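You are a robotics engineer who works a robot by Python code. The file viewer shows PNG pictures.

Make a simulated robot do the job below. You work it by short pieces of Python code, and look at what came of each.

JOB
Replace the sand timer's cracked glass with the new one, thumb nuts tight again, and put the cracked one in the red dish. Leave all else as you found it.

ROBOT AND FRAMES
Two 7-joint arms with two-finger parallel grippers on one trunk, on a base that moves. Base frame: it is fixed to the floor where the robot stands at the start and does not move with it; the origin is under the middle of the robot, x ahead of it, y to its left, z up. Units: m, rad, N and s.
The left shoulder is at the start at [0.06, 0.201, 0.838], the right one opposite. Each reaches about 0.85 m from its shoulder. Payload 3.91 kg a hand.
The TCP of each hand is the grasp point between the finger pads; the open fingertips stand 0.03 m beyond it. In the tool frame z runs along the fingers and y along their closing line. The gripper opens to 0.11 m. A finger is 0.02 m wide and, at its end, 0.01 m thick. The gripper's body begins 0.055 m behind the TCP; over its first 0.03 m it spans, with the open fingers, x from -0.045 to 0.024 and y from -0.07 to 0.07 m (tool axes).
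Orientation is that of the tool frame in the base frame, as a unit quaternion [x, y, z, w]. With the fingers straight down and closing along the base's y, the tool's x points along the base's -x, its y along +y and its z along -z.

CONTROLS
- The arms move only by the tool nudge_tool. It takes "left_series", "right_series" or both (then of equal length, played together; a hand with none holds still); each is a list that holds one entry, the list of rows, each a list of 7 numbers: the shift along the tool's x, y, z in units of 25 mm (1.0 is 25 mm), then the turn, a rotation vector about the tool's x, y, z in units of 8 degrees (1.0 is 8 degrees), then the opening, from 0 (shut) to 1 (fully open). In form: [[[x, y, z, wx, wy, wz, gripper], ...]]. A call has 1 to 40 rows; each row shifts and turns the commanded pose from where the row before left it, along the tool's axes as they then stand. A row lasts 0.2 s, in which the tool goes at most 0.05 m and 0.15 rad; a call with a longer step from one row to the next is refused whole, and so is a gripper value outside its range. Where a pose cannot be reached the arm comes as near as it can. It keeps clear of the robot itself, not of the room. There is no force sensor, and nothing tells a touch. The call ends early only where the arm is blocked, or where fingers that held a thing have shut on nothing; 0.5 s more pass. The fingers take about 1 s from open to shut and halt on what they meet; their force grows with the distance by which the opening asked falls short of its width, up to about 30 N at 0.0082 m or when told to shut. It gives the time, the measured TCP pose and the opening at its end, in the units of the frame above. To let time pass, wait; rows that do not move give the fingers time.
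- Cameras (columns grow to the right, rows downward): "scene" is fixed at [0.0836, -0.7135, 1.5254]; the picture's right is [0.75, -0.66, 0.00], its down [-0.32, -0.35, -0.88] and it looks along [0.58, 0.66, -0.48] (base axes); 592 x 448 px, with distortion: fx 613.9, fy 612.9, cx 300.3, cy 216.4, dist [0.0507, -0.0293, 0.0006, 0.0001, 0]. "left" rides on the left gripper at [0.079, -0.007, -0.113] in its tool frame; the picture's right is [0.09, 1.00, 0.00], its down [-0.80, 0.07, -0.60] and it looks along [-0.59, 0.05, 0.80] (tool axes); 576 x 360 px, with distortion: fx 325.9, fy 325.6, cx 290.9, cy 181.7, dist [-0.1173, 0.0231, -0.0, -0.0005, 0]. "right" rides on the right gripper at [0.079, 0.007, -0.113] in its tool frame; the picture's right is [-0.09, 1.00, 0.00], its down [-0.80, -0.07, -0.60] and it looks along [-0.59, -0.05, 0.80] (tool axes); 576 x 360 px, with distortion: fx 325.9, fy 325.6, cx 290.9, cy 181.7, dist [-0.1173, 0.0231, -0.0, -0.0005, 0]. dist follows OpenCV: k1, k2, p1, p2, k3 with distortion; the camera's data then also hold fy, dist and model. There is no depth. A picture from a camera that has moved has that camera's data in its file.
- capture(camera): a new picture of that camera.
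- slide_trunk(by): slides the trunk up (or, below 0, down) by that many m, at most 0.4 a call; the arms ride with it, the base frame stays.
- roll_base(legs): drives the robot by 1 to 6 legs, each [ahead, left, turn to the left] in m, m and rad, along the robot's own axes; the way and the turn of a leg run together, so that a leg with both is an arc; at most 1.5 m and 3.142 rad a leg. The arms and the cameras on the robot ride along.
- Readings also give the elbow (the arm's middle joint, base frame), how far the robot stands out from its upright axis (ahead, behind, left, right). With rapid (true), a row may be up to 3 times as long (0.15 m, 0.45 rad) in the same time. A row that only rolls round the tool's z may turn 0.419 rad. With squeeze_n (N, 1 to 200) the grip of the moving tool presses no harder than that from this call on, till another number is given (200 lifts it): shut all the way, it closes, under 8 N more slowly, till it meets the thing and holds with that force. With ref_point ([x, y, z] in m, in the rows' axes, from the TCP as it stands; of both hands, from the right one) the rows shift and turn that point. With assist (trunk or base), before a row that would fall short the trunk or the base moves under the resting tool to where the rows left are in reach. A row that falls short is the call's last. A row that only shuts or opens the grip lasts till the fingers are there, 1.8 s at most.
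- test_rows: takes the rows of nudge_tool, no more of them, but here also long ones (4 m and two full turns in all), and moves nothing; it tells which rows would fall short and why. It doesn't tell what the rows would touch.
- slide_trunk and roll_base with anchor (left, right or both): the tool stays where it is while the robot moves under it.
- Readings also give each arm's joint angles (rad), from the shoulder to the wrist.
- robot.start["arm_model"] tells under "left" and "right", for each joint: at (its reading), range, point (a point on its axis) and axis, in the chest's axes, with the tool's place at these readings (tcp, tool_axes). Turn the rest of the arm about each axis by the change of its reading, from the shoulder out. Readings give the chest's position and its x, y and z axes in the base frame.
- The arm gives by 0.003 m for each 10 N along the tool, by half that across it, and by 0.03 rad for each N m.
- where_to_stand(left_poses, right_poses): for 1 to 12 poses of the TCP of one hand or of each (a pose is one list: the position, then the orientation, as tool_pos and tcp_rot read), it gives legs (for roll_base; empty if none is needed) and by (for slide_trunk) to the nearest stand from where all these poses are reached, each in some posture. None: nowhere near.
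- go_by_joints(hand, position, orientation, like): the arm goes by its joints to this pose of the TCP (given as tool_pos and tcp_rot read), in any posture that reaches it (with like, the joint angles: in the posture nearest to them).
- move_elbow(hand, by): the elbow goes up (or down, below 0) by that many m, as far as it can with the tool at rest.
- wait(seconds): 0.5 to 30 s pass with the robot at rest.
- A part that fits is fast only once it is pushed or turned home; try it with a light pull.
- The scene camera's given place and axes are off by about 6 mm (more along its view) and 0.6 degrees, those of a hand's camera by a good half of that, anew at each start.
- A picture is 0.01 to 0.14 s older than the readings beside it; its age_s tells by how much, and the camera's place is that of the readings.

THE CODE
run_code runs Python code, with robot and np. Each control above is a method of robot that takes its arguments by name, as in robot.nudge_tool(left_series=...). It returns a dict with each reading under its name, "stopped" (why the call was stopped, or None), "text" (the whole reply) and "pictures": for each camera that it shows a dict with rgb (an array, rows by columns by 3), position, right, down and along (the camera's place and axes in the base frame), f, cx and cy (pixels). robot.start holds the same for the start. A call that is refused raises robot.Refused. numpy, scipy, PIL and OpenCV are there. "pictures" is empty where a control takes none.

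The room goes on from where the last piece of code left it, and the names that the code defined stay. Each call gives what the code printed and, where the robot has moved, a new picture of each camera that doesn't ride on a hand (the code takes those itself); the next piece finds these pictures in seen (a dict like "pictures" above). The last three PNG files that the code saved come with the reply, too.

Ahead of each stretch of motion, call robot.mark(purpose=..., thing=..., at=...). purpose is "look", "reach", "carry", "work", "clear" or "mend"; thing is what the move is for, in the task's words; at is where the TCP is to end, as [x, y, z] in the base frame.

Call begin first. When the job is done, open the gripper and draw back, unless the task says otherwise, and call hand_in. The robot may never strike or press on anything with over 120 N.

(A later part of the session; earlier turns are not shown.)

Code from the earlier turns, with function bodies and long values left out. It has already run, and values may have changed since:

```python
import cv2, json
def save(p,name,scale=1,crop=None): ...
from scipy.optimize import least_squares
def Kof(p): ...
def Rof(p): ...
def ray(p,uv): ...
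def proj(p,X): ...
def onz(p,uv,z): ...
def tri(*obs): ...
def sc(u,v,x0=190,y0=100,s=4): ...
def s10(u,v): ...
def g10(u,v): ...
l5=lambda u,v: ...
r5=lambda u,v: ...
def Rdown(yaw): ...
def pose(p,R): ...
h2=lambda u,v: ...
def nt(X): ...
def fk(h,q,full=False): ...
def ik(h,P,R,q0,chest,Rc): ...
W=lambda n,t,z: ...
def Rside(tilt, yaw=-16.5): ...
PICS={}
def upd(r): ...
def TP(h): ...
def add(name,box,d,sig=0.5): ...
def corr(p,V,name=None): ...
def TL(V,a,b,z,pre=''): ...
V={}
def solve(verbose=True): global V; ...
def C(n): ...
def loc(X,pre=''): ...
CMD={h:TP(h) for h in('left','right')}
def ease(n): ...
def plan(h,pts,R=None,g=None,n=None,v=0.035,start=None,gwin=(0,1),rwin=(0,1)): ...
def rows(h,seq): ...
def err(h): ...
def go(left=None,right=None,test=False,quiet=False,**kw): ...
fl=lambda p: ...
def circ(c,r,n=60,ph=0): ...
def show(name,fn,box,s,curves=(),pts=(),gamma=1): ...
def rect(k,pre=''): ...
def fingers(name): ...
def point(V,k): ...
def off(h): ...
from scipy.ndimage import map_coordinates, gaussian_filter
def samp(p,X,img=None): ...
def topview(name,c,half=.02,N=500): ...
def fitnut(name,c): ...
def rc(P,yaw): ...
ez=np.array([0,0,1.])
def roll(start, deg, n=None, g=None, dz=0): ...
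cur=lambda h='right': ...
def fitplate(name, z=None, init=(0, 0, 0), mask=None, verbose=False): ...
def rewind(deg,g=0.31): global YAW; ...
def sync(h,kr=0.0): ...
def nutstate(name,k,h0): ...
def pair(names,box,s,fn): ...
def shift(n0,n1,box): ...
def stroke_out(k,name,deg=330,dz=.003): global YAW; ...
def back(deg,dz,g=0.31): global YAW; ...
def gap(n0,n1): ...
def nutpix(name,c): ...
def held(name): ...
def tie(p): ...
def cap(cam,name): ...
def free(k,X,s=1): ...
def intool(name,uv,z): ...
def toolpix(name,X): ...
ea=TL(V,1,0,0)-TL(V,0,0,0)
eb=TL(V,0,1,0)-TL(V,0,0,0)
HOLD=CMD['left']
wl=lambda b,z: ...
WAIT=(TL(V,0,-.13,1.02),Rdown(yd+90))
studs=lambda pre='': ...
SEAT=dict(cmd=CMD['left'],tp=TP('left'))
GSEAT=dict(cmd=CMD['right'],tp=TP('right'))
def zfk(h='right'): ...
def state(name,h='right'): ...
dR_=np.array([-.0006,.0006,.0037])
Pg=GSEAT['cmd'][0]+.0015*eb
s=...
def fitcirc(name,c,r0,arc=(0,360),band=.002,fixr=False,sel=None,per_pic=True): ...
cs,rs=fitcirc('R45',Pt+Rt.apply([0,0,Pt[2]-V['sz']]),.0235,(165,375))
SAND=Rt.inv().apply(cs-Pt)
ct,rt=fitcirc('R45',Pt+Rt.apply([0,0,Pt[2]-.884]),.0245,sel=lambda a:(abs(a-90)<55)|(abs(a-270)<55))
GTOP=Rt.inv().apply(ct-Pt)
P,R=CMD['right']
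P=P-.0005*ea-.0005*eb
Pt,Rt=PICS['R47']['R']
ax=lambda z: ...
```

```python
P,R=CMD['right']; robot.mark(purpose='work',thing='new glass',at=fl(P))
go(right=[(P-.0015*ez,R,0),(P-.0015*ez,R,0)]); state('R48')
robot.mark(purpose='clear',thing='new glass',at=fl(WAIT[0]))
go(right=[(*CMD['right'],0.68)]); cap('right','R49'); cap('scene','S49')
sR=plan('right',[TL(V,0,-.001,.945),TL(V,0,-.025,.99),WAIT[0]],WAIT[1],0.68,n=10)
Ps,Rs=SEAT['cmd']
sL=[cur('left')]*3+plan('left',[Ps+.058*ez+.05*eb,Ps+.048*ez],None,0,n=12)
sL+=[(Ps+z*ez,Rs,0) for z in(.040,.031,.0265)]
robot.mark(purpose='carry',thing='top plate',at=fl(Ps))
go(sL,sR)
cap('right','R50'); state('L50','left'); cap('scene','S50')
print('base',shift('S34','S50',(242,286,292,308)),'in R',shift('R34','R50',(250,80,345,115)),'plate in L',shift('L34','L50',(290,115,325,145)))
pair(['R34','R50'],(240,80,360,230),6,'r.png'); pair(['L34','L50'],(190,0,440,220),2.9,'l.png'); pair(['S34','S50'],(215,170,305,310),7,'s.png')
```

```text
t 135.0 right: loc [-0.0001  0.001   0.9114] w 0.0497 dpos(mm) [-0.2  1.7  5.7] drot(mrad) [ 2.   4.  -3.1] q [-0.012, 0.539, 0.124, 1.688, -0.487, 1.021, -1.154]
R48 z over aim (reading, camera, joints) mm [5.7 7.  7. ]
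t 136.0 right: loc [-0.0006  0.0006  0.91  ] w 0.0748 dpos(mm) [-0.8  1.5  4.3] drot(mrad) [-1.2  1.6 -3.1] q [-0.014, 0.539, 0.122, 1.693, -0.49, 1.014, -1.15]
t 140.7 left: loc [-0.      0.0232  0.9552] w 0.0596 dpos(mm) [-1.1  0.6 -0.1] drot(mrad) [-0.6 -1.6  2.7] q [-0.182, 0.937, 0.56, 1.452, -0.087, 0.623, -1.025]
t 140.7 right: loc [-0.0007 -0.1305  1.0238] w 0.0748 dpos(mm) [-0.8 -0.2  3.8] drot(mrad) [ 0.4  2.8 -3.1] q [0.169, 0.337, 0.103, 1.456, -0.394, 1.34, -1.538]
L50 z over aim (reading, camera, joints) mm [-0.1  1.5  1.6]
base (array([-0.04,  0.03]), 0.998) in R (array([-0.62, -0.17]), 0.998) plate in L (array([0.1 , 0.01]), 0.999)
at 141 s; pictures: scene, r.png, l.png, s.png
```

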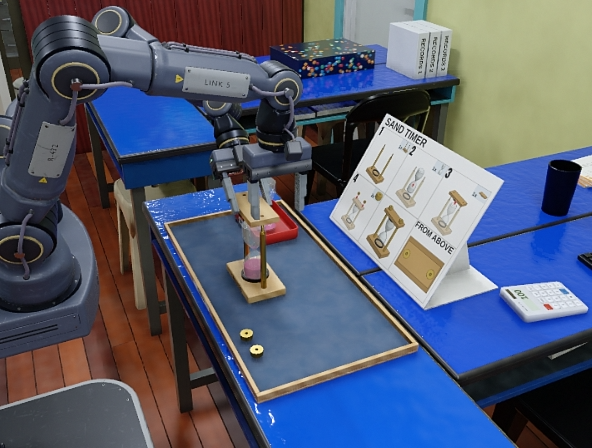

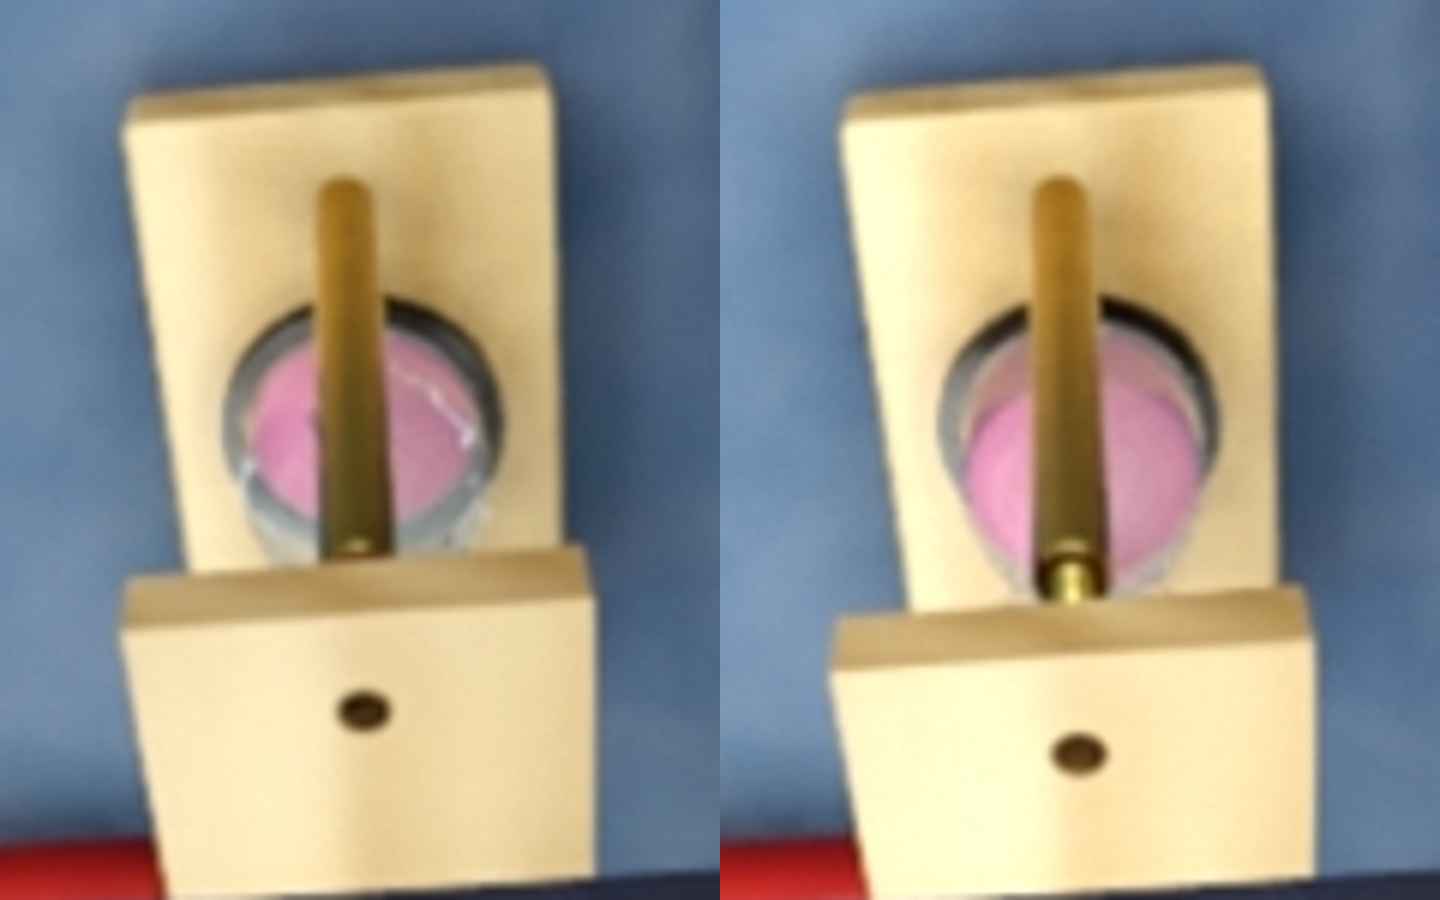

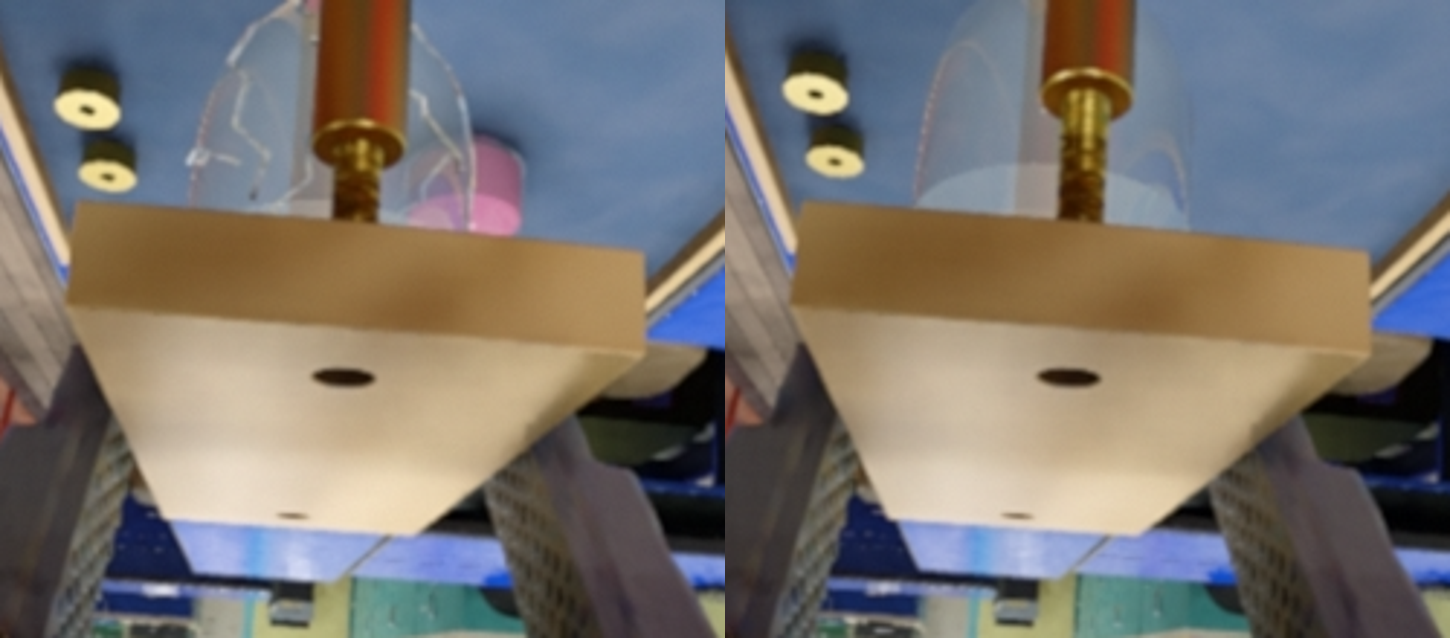

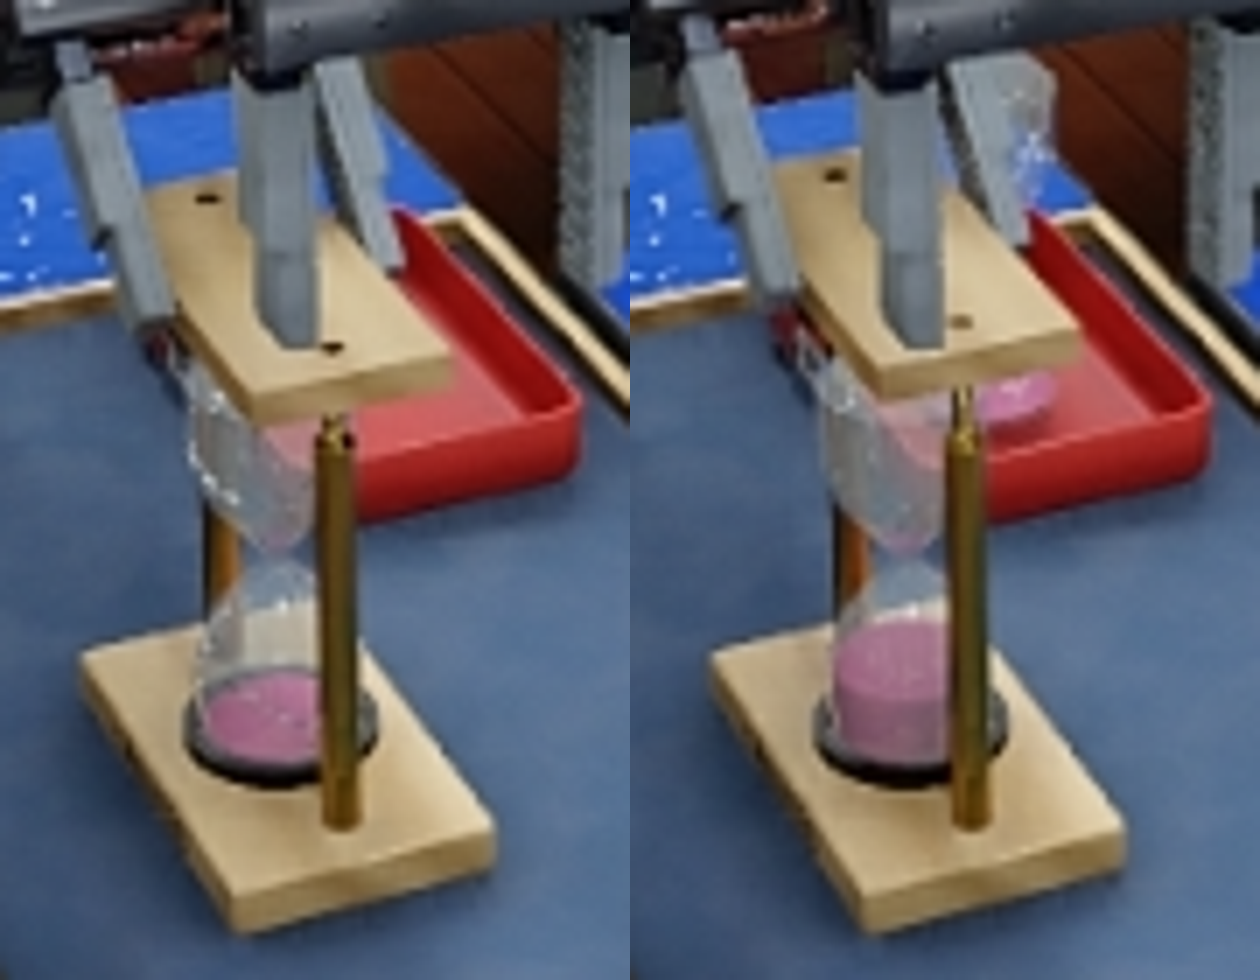

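```python
def delta(n0,n1,X0,boxR,boxS):
    dR_=shift('R'+n0,'R'+n1,boxR)[0]-shift('R'+n0,'R'+n1,(250,80,345,115))[0]; dS=shift('S'+n0,'S'+n1,boxS)[0]; return dR_,dS
def solve_d(X0,dR_,dS):
    f=lambda d: np.r_[(proj(C('R34'),X0+d)-proj(C('R34'),X0))[0]-dR_,(proj(C('S34'),X0+d)-proj(C('S34'),X0))[0]-dS]
    r=least_squares(f,np.zeros(3),x_scale=.001); d=r.x; return (np.array([d@ea,d@eb,d[2]])*1000).round(2),r.fun.round(2)
X0=TL(V,0,-.05,V['zp'])
hR={'33':(361,629),'34':(364,710.5),'50':(1079.5-720+3.7,753+1)}; hS={'33':(333,399),'34':(332,346),'50':(959.5-630,321.5)}
for n in('34','50'): print(n,solve_d(X0,(np.array(hR[n])-hR['33'])/6,(np.array(hS[n])-hS['33'])/7))
def shift2(n0,n1,box,init):
    a=cv2.cvtColor(np.asarray(PICS[n0]['rgb']).astype(np.uint8),cv2.COLOR_RGB2GRAY).astype(np.float32); b=cv2.cvtColor(np.asarray(PICS[n1]['rgb']).astype(np.uint8),cv2.COLOR_RGB2GRAY).astype(np.float32)
    w=np.float32([[1,0,box[0]+init[0]],[0,1,box[1]+init[1]]])
    cc,w=cv2.findTransformECC(a[box[1]:box[3],box[0]:box[2]].copy(),b,w,cv2.MOTION_TRANSLATION,(3,100,1e-6),None,1)
    return (w[:,2]-box[:2]).round(2),round(cc,3)
for n,i in(('34',-8),('50',-11)):
    dS,cc=shift2('S33','S'+n,(214,160,243,186),(0,i)); Xg=SEAT['tp'][0]+SEAT['tp'][1].apply([-.02,-.03,-.07])
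    dRr=(np.array(hR[n])-hR['33'])/6
    f=lambda d: np.r_[(proj(C('R34'),X0+d)-proj(C('R34'),X0))[0]-dRr,(proj(C('S34'),Xg+d)-proj(C('S34'),Xg))[0]-dS]
    r=least_squares(f,np.zeros(3),x_scale=.001); d=r.x; print(n,dS,cc,(np.array([d@ea,d@eb,d[2]])*1000).round(2),r.fun.round(2))
for n in('L33','L34','L50'): print(n,loc(PICS[n]['raw'][0][0]),loc(PICS[n]['raw'][1][0]))
for n,uv in(('L34',(359,144)),('L50',(1087-725,95))):
    o,d=ray(C(n),sc(*uv,190,0,2.9)); t=(TL(V,0,.05,0)-o)@eb/(d@eb); print(n,'collar',loc(o+t*d))
    o,d=ray(C(n),sc(344,377,190,0,2.9)); t=(TL(V,0,.05,0)-o)@eb/(d@eb); print(n,'hole',loc(o+t*d))
```

```text
34 (array([ 0.13,  1.05, 16.69]), array([-0.07, -0.05, -0.19, -0.09]))
50 (array([ 0.51,  2.95, 23.37]), array([-0.03, -0.02, -0.09, -0.04]))
34 [-0.44 -7.95] 0.968 [ 0.07  0.49 17.45] [-0.02 -0.01 -0.04 -0.01]
50 [ -0.88 -11.58] 0.97 [ 0.41  1.93 24.66] [0.05 0.03 0.14 0.04]
L33 [0.0002 0.0222 0.9297] [0.0001 0.0229 0.9308]
L34 [-0.0007  0.0211  0.9487] [-0.0004  0.0226  0.9481]
L50 [-0.      0.0232  0.9552] [0.0004 0.0234 0.9567]
L34 collar [-0.      0.05    0.9075]
L34 hole [-0.0003  0.05    0.938 ]
L50 collar [0.0008 0.05   0.9072]
L50 hole [0.0004 0.05   0.9451]
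at 141 s; pictures: none, as the robot has not moved
```

```python
P,R=CMD['left']; P=P-.0015*eb
go(left=[(P-z*ez,R,0) for z in(.0005,.002,.004,.0065)])
cap('right','R51'); state('L51','left'); cap('scene','S51')
print('base',shift('S50','S51',(242,286,292,308)),'in R',shift('R50','R51',(250,80,345,115)),'plate in L',shift('L34','L51',(290,115,325,145)),shift('L34','L51',(278,170,303,184)))
pair(['R34','R51'],(240,80,360,230),6,'r.png'); pair(['L34','L51'],(190,0,440,220),2.9,'l.png')
```

```text
t 141.9 left: loc [0.0002 0.0214 0.95  ] w 0.0596 dpos(mm) [-0.9  0.2  1.2] drot(mrad) [-0.6 -1.6  2.7] q [-0.183, 0.951, 0.557, 1.452, -0.091, 0.613, -1.028]
L51 z over aim (reading, camera, joints) mm [1.2 1.5 1.4]
base (array([0.02, 0.  ]), 0.999) in R (array([ 0.09, -0.1 ]), 0.999) plate in L (array([0.07, 0.05]), 0.999) (array([-0.03, -0.01]), 0.997)
at 142 s; pictures: scene, r.png, l.png
```

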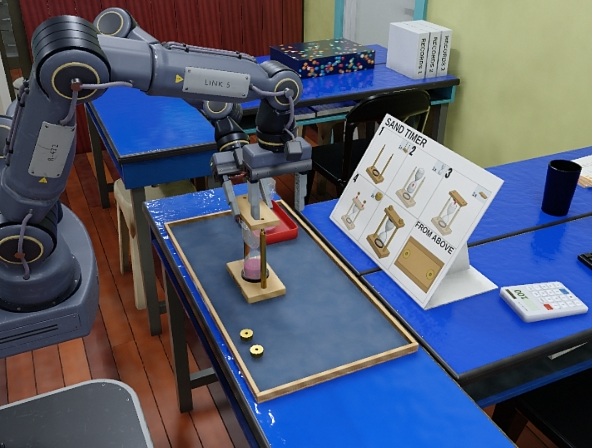

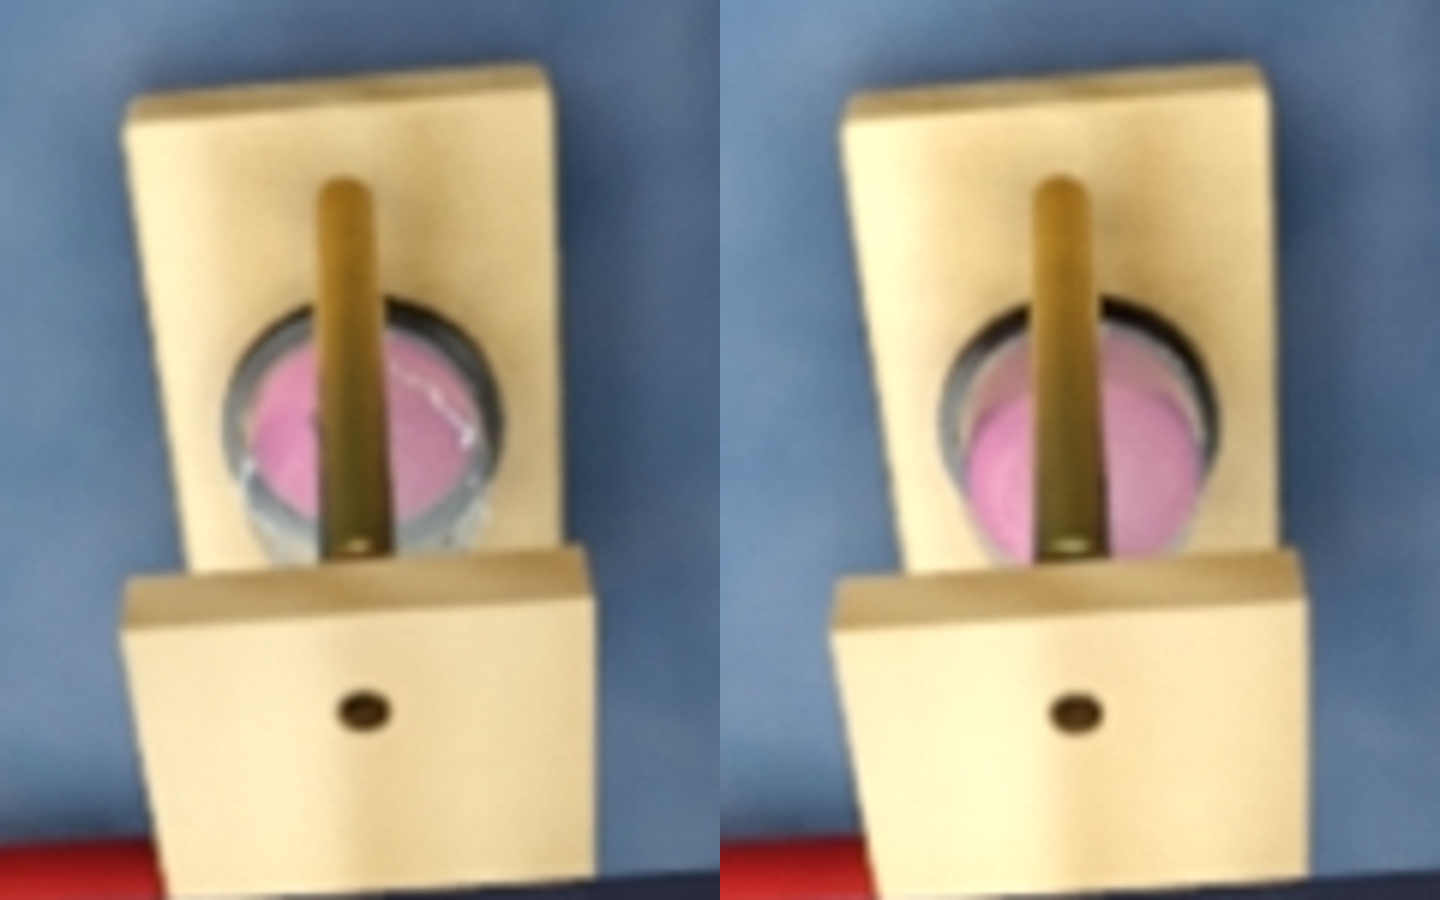

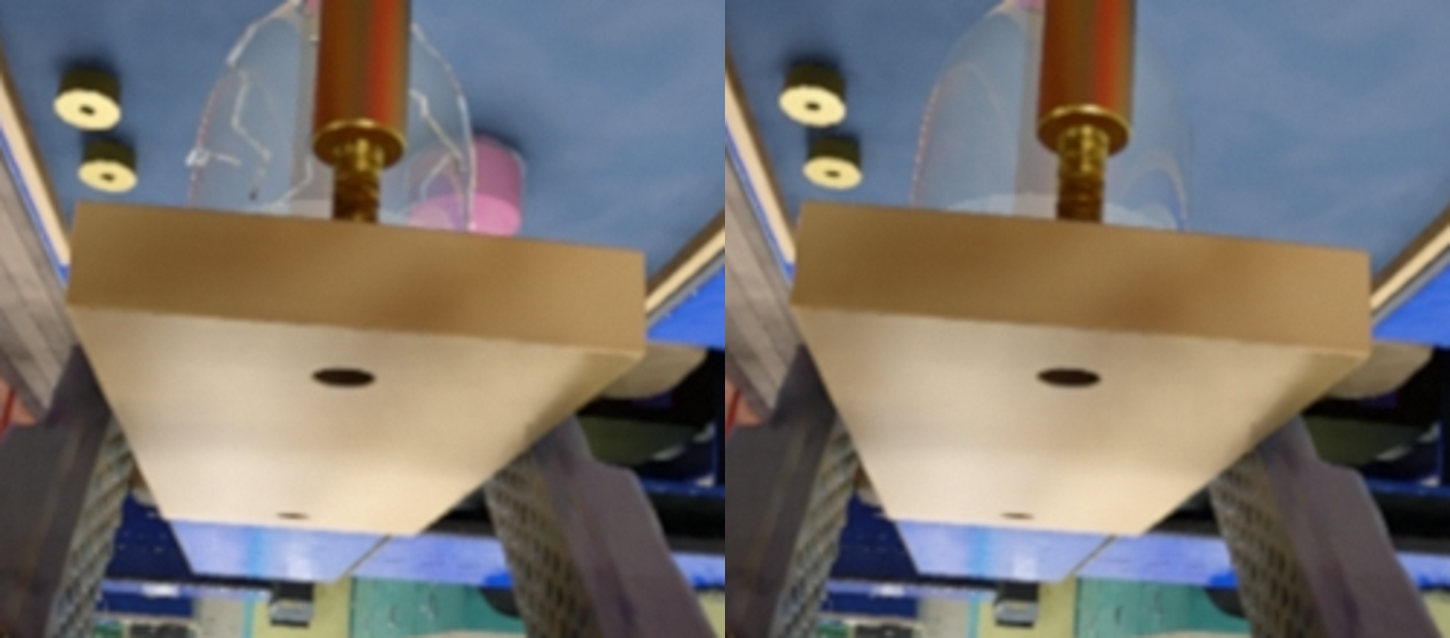

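```python
P,R=CMD['left']; P=P-.0003*ea+.0003*eb
go(left=[(P-z*ez,R,0) for z in(.002,.005,.009,.013,.016,.0185,.0205,.0215)])
cap('right','R52'); state('L52','left'); cap('scene','S52')
print('base',shift('S50','S52',(242,286,292,308)),'in R',shift('R50','R52',(250,80,345,115)),'plate in L',shift('L33','L52',(205,60,260,115)),'plate S',shift('S33','S52',(247,234,281,241)))
pair(['R33','R52'],(240,80,360,230),6,'r.png'); pair(['L33','L52'],(190,0,440,220),2.9,'l.png'); pair(['S33','S52'],(215,170,305,310),7,'s.png')
```

```text
t 143.6 left: loc [-0.0009  0.0216  0.9288] w 0.0596 dpos(mm) [-1.7  0.3  1.5] drot(mrad) [-0.6 -1.6  2.7] q [-0.171, 0.981, 0.552, 1.47, -0.099, 0.572, -1.047]
L52 z over aim (reading, camera, joints) mm [1.5 3.9 4. ]
base (array([-0.05,  0.09]), 0.998) in R (array([-0.15, -0.2 ]), 0.998) plate in L (array([0.12, 0.09]), 0.998) plate S (array([-0.02,  0.29]), 0.989)
at 144 s; pictures: scene, r.png, l.png, s.png
```

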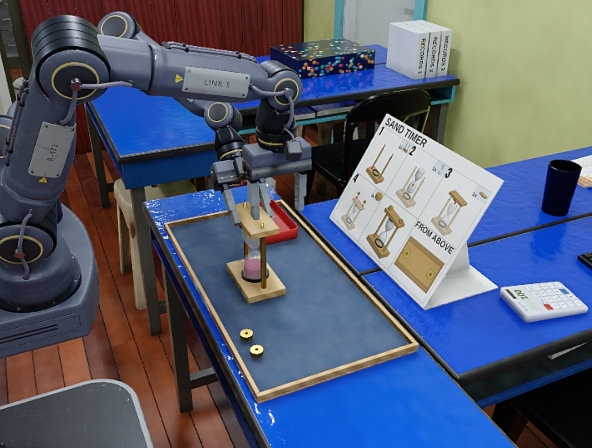

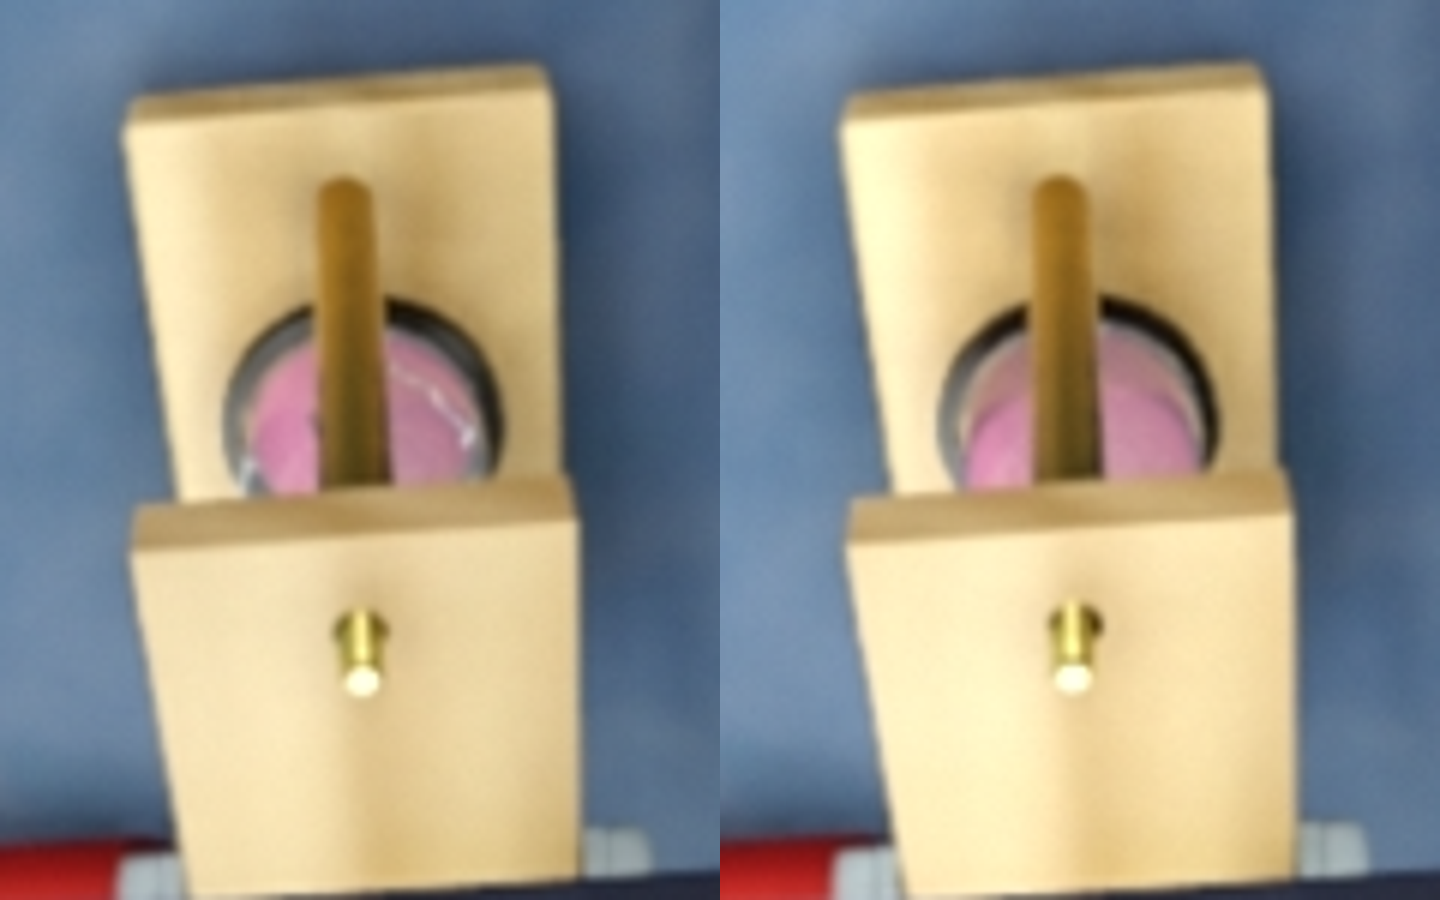

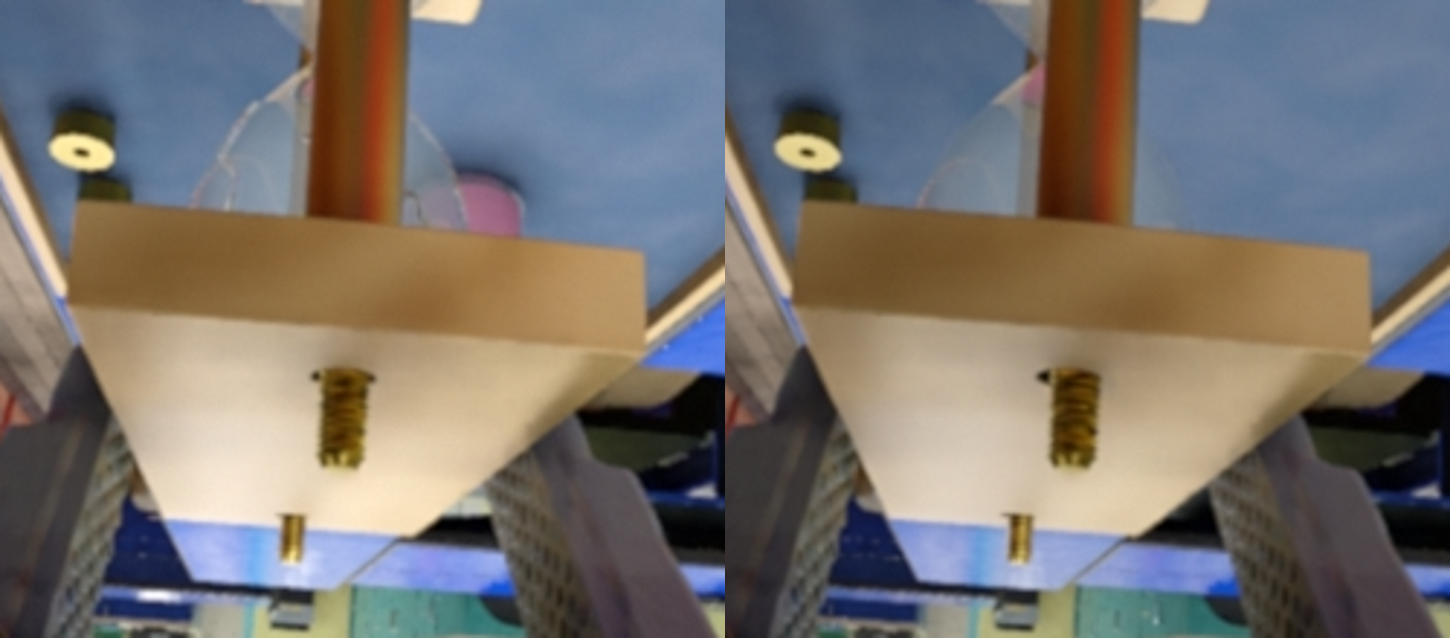

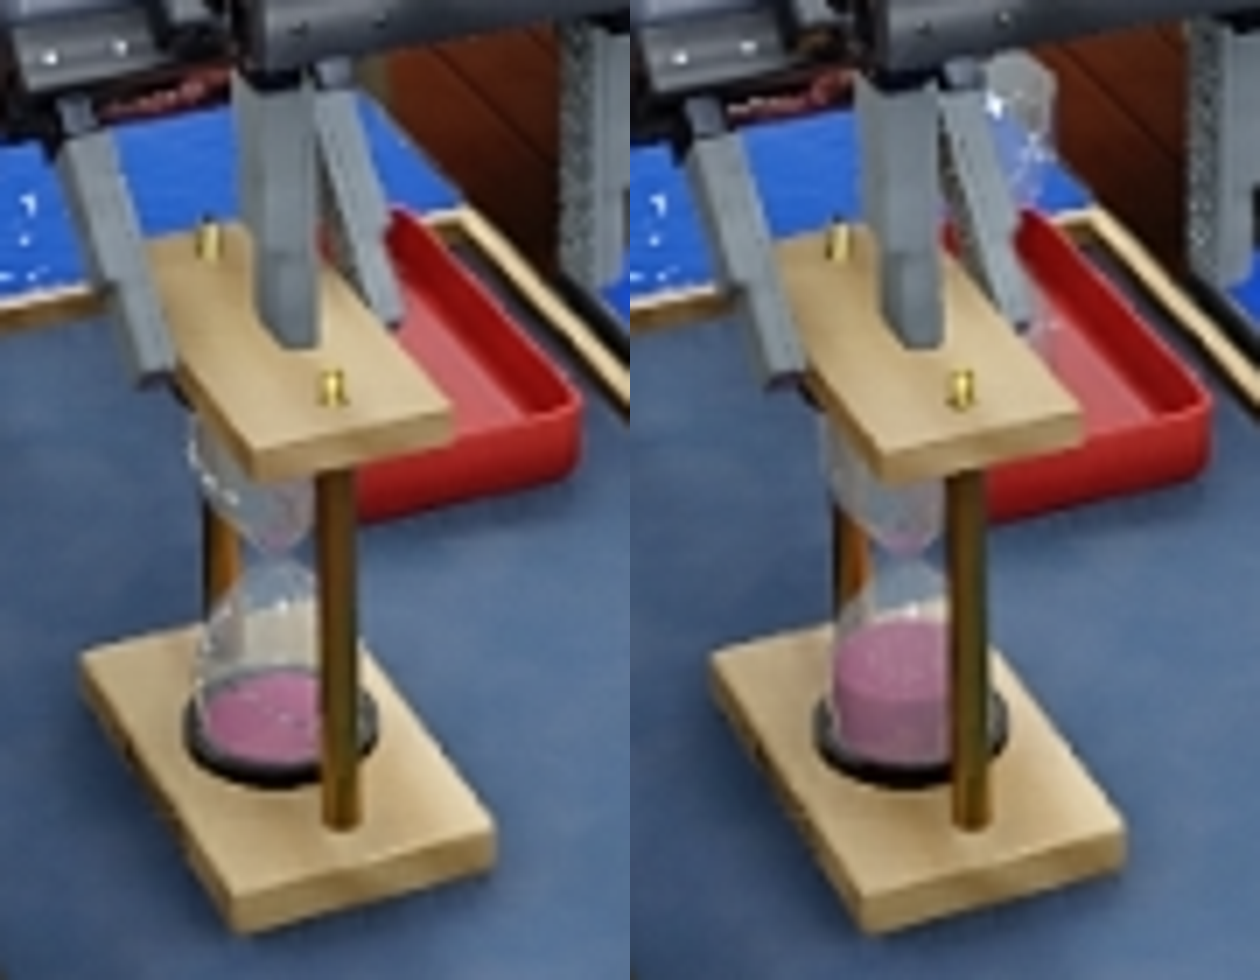

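```python
cA,rA,phA,_=fitnut('R30',onz(C('R30'),sc(934.5,307.5,0,0,2.4),.7715)); cB,rB,phB,_=fitnut('R31',onz(C('R31'),sc(1061-715,511,230,60,5.5),.7715))
cA2,_,phA2,_=fitnut('R21',onz(C('R21'),sc(1059.5-715,469,230,60,5.5),.7715))
print(loc(cA),loc(cA2),rA,phA,phA2,loc(cB),rB,phB)
flat=lambda ph,near: (ph+15)+30*round((near-(ph+15))/30)
yA=flat(phA,50); yB=flat(phB,-30); print(yA,yB)
robot.mark(purpose='clear',thing='top plate',at=fl(CMD['left'][0]))
P,R=CMD['left']; go(left=[(P+.0012*ez,R,0),(P+.0012*ez,R,0.74)])
robot.mark(purpose='reach',thing='thumb nut',at=fl(cA*[1,1,0]+.7915*ez))
H2=HOLD[0]+.0007*ea
sL=plan('left',[wl(.04,.906),wl(.062,.875),wl(.062,.80),H2],None,0.93,n=16,gwin=(0,.6))
PA=(cA+cA2)/2*[1,1,0]-dR_
sR=plan('right',[TL(V,-.06,-.16,.93),PA+.85*ez,PA+.812*ez],Rdown(yA),0.31,n=16,rwin=(0,.7),gwin=(0,.6))
go(sL,sR,squeeze_n=200)
cap('left','L53'); cap('right','R53')
def nutrel(name,c):
    Pt,Rt=PICS[name]['R']; c,r,ph,am=fitnut(name,c); tip=Pt+Rt.apply([0,0,.02]); d=(c-tip)*[1,1,0]
    print(name,'nut',loc(c),'r',round(r*1000,2),'phase',round(ph,1),'off a,b mm',round(d@ea*1000,2),round(d@eb*1000,2),'TCP z',round(Pt[2],4)); return c,d
c,d=nutrel('R53',cA)
show('R53','r.png',(200,60,390,220),5,[circ(c,.012)]); show('L53','l.png',(100,40,490,240),3.5,[rect('m'),rect('b')]+fingers('L53'))
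```

```text
[-0.0809 -0.1646  0.7715] [-0.0811 -0.1654  0.7715] 0.011984823160259806 21.6532829458469 21.32039333109085 [-0.0806 -0.2149  0.7715] 0.011860203053484971 21.662187443347655
36.6532829458469 -23.337812556652345
t 144.5 left: loc [0.0004 0.02   0.9288] w 0.0814 dpos(mm) [-0.9 -1.6  0.3] drot(mrad) [-1.  -1.   3.8] q [-0.175, 0.983, 0.55, 1.468, -0.101, 0.574, -1.045]
t 148.2 left: loc [0.0021 0.0681 0.7902] w 0.1013 dpos(mm) [ 1.  -0.7 -0.2] drot(mrad) [ 0.5 -3.1  3.2] q [0.031, 1.208, 0.536, 1.548, -0.175, 0.38, -1.262]
t 148.2 right: loc [-0.081  -0.1654  0.8123] w 0.0357 dpos(mm) [-0.7  0.2  4. ] drot(mrad) [ 2.5 -1.3 -3.2] q [0.314, 0.49, -0.117, 1.934, -0.456, 0.625, -0.976]
R53 nut [-0.0813 -0.1651  0.7715] r 12.07 phase 21.1 off a,b mm -0.23 0.47 TCP z 0.8119
at 148 s; pictures: scene, r.png, l.png
```

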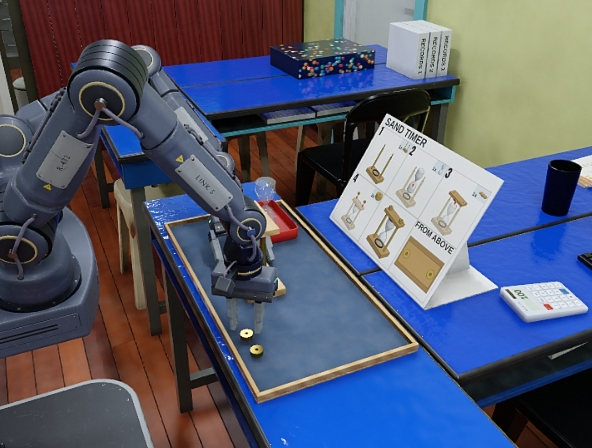

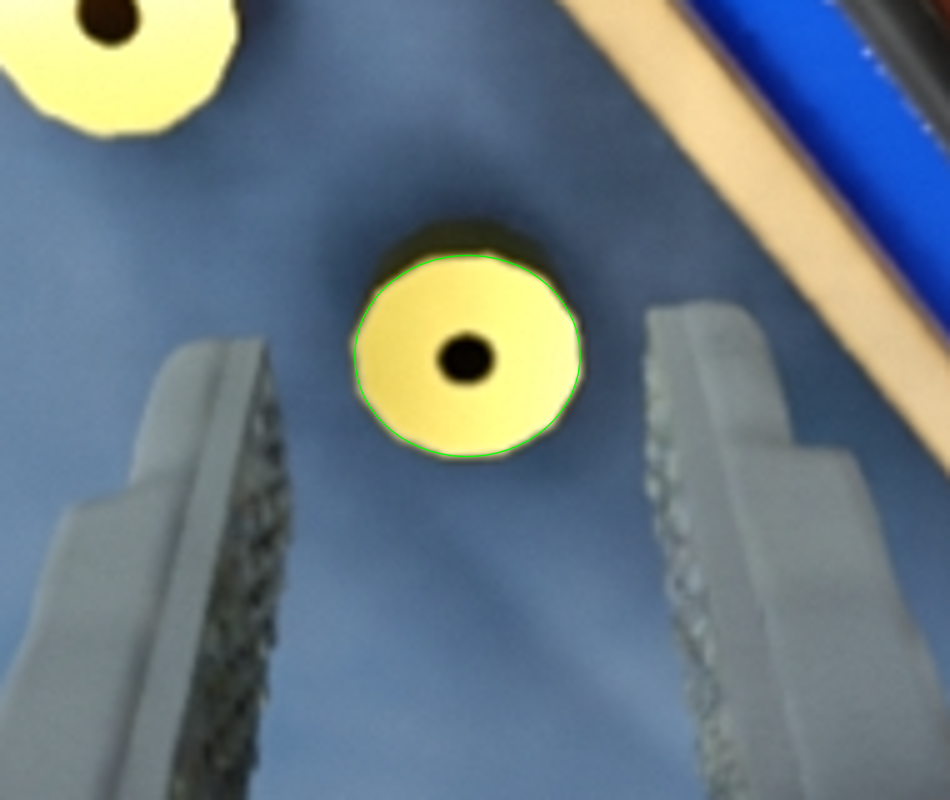

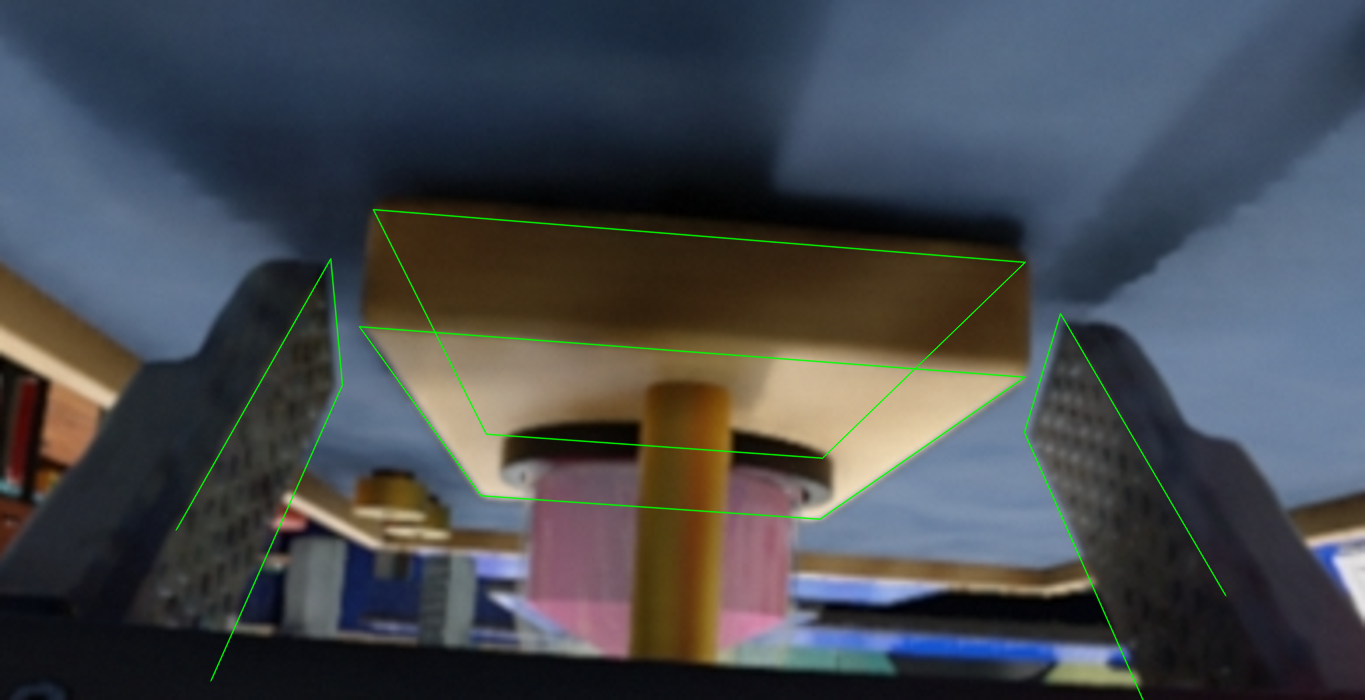

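```python
P,R=CMD['right']; P=P+d*.8; PL,RLc=CMD['left']; PL=PL-.0008*ea
sR=[(P-z*ez,R,.31) for z in(.007,.016,.0205,.0205)]+[(P-.0205*ez,R,0)]
go([(PL,RLc,.9),(PL,RLc,.87),(PL,RLc,.84),(PL,RLc,.84),(PL,RLc,0)],sR)
state('R54'); cap('left','L54'); YAW=yA
c,d=nutrel('R54',c)
def holepix(name,uv0,rad=11):
    a=np.asarray(PICS[name]['rgb']).astype(float).sum(2); Y,X=np.mgrid[:360,:576]; u=np.array(uv0,float)
    for i in range(4):
        r=np.hypot(X-u[0],Y-u[1]); bg=np.median(a[(r>rad-2)&(r<rad+1)]); lo=np.percentile(a[r<5],70)
        w=np.clip((bg*.85-a)/(bg*.85-lo),0,1)*(r<rad-1); u=np.array([(w*X).sum(),(w*Y).sum()])/w.sum()
    return u
print(holepix('R54',(292,150)),holepix('R30',(292,150)),holepix('R20',(292,148)),holepix('R9',(292,150)))
pair(['R30','R54'],(230,60,360,210),5.5,'r.png'); save(PICS['L54'],'l.png',4,(100,80,420,240))
```

```text
t 150.4 left: loc [0.0008 0.0685 0.7918] w 0.0834 dpos(mm) [ 0.7 -0.1  1.4] drot(mrad) [ 1.5 -5.7  1.1] q [0.028, 1.204, 0.534, 1.553, -0.175, 0.375, -1.258]
t 150.4 right: loc [-0.0819 -0.1651  0.7914] w 0.0217 dpos(mm) [-1.4  0.3  3.6] drot(mrad) [ 2.5 -1.3 -3.2] q [0.321, 0.543, -0.129, 1.937, -0.469, 0.569, -0.963]
R54 z over aim (reading, camera, joints) mm [3.6 3.6 4.2]
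R54 nut [-0.082  -0.1646  0.7715] r 11.97 phase 15.1 off a,b mm 0.03 0.11 TCP z 0.7914
[292.1345 150.8474] [292.2765 151.0422] [291.9428 147.7098] [292.0084 149.4012]
at 150 s; pictures: scene, r.png, l.png
```

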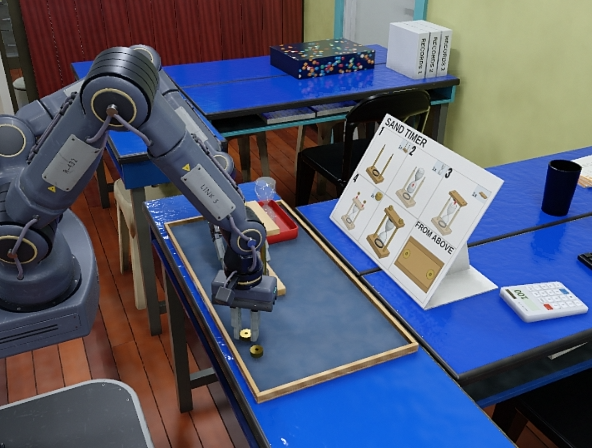

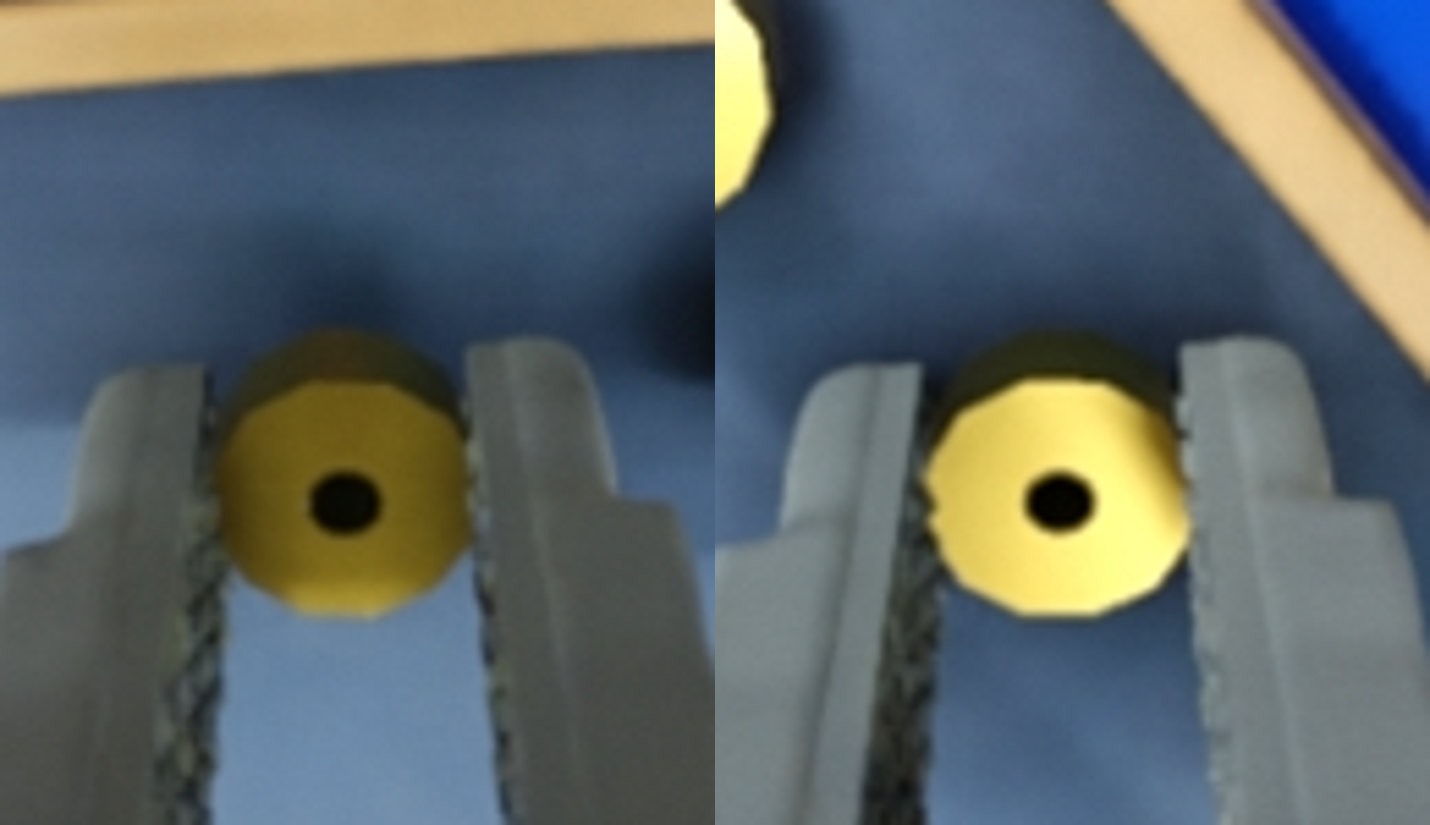

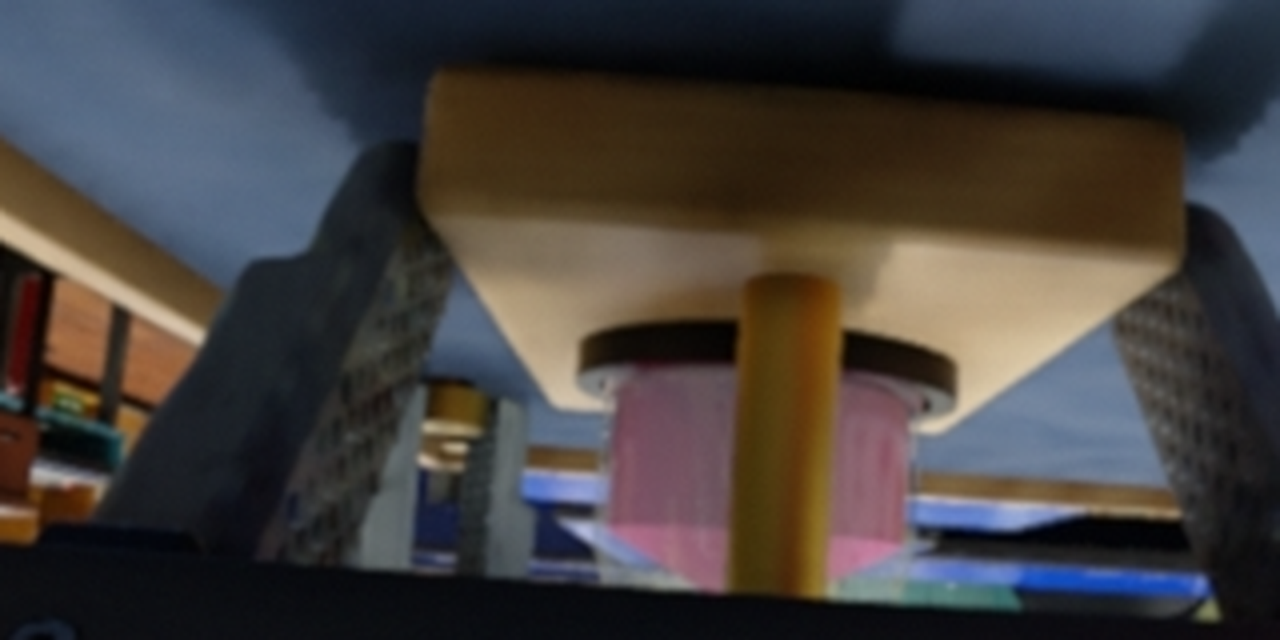

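```python
SA=TL(V,0.0003,-.0502,0)
robot.mark(purpose='carry',thing='thumb nut',at=fl(SA+.957*ez))
P,R=CMD['right']
s=plan('right',[P+.09*ez,TL(V,-.06,-.135,.965),TL(V,-.018,-.075,.992),SA+.988*ez-dR_],Rdown(148.3),0,n=19,rwin=(.15,1))
go(right=s); YAW=148.3
state('R55'); cap('scene','S55'); print(holepix('R55',(292,150)))
Pt,Rt=PICS['R55']['R']; N=Pt+Rt.apply([0,0,.034]); ax=lambda z: np.array([N[0],N[1],z]); print(loc(N))
show('R55','r.png',(240,60,350,180),9,[circ(ax(.932),.002),circ(ax(V['zp']),.0025),rect('p')])
```

```text
t 154.6 right: loc [ 0.0001 -0.0504  0.9879] w 0.0217 dpos(mm) [-0.9  0.5  3.6] drot(mrad) [-2.5 -1.4 -1.7] q [0.197, 0.41, 0.346, 1.58, -0.513, 1.257, -2.567]
R55 z over aim (reading, camera, joints) mm [3.6 4.3 5. ]
[292.1847 150.7121]
[ 0.0004 -0.0507  0.9542]
at 155 s; pictures: scene, r.png
```

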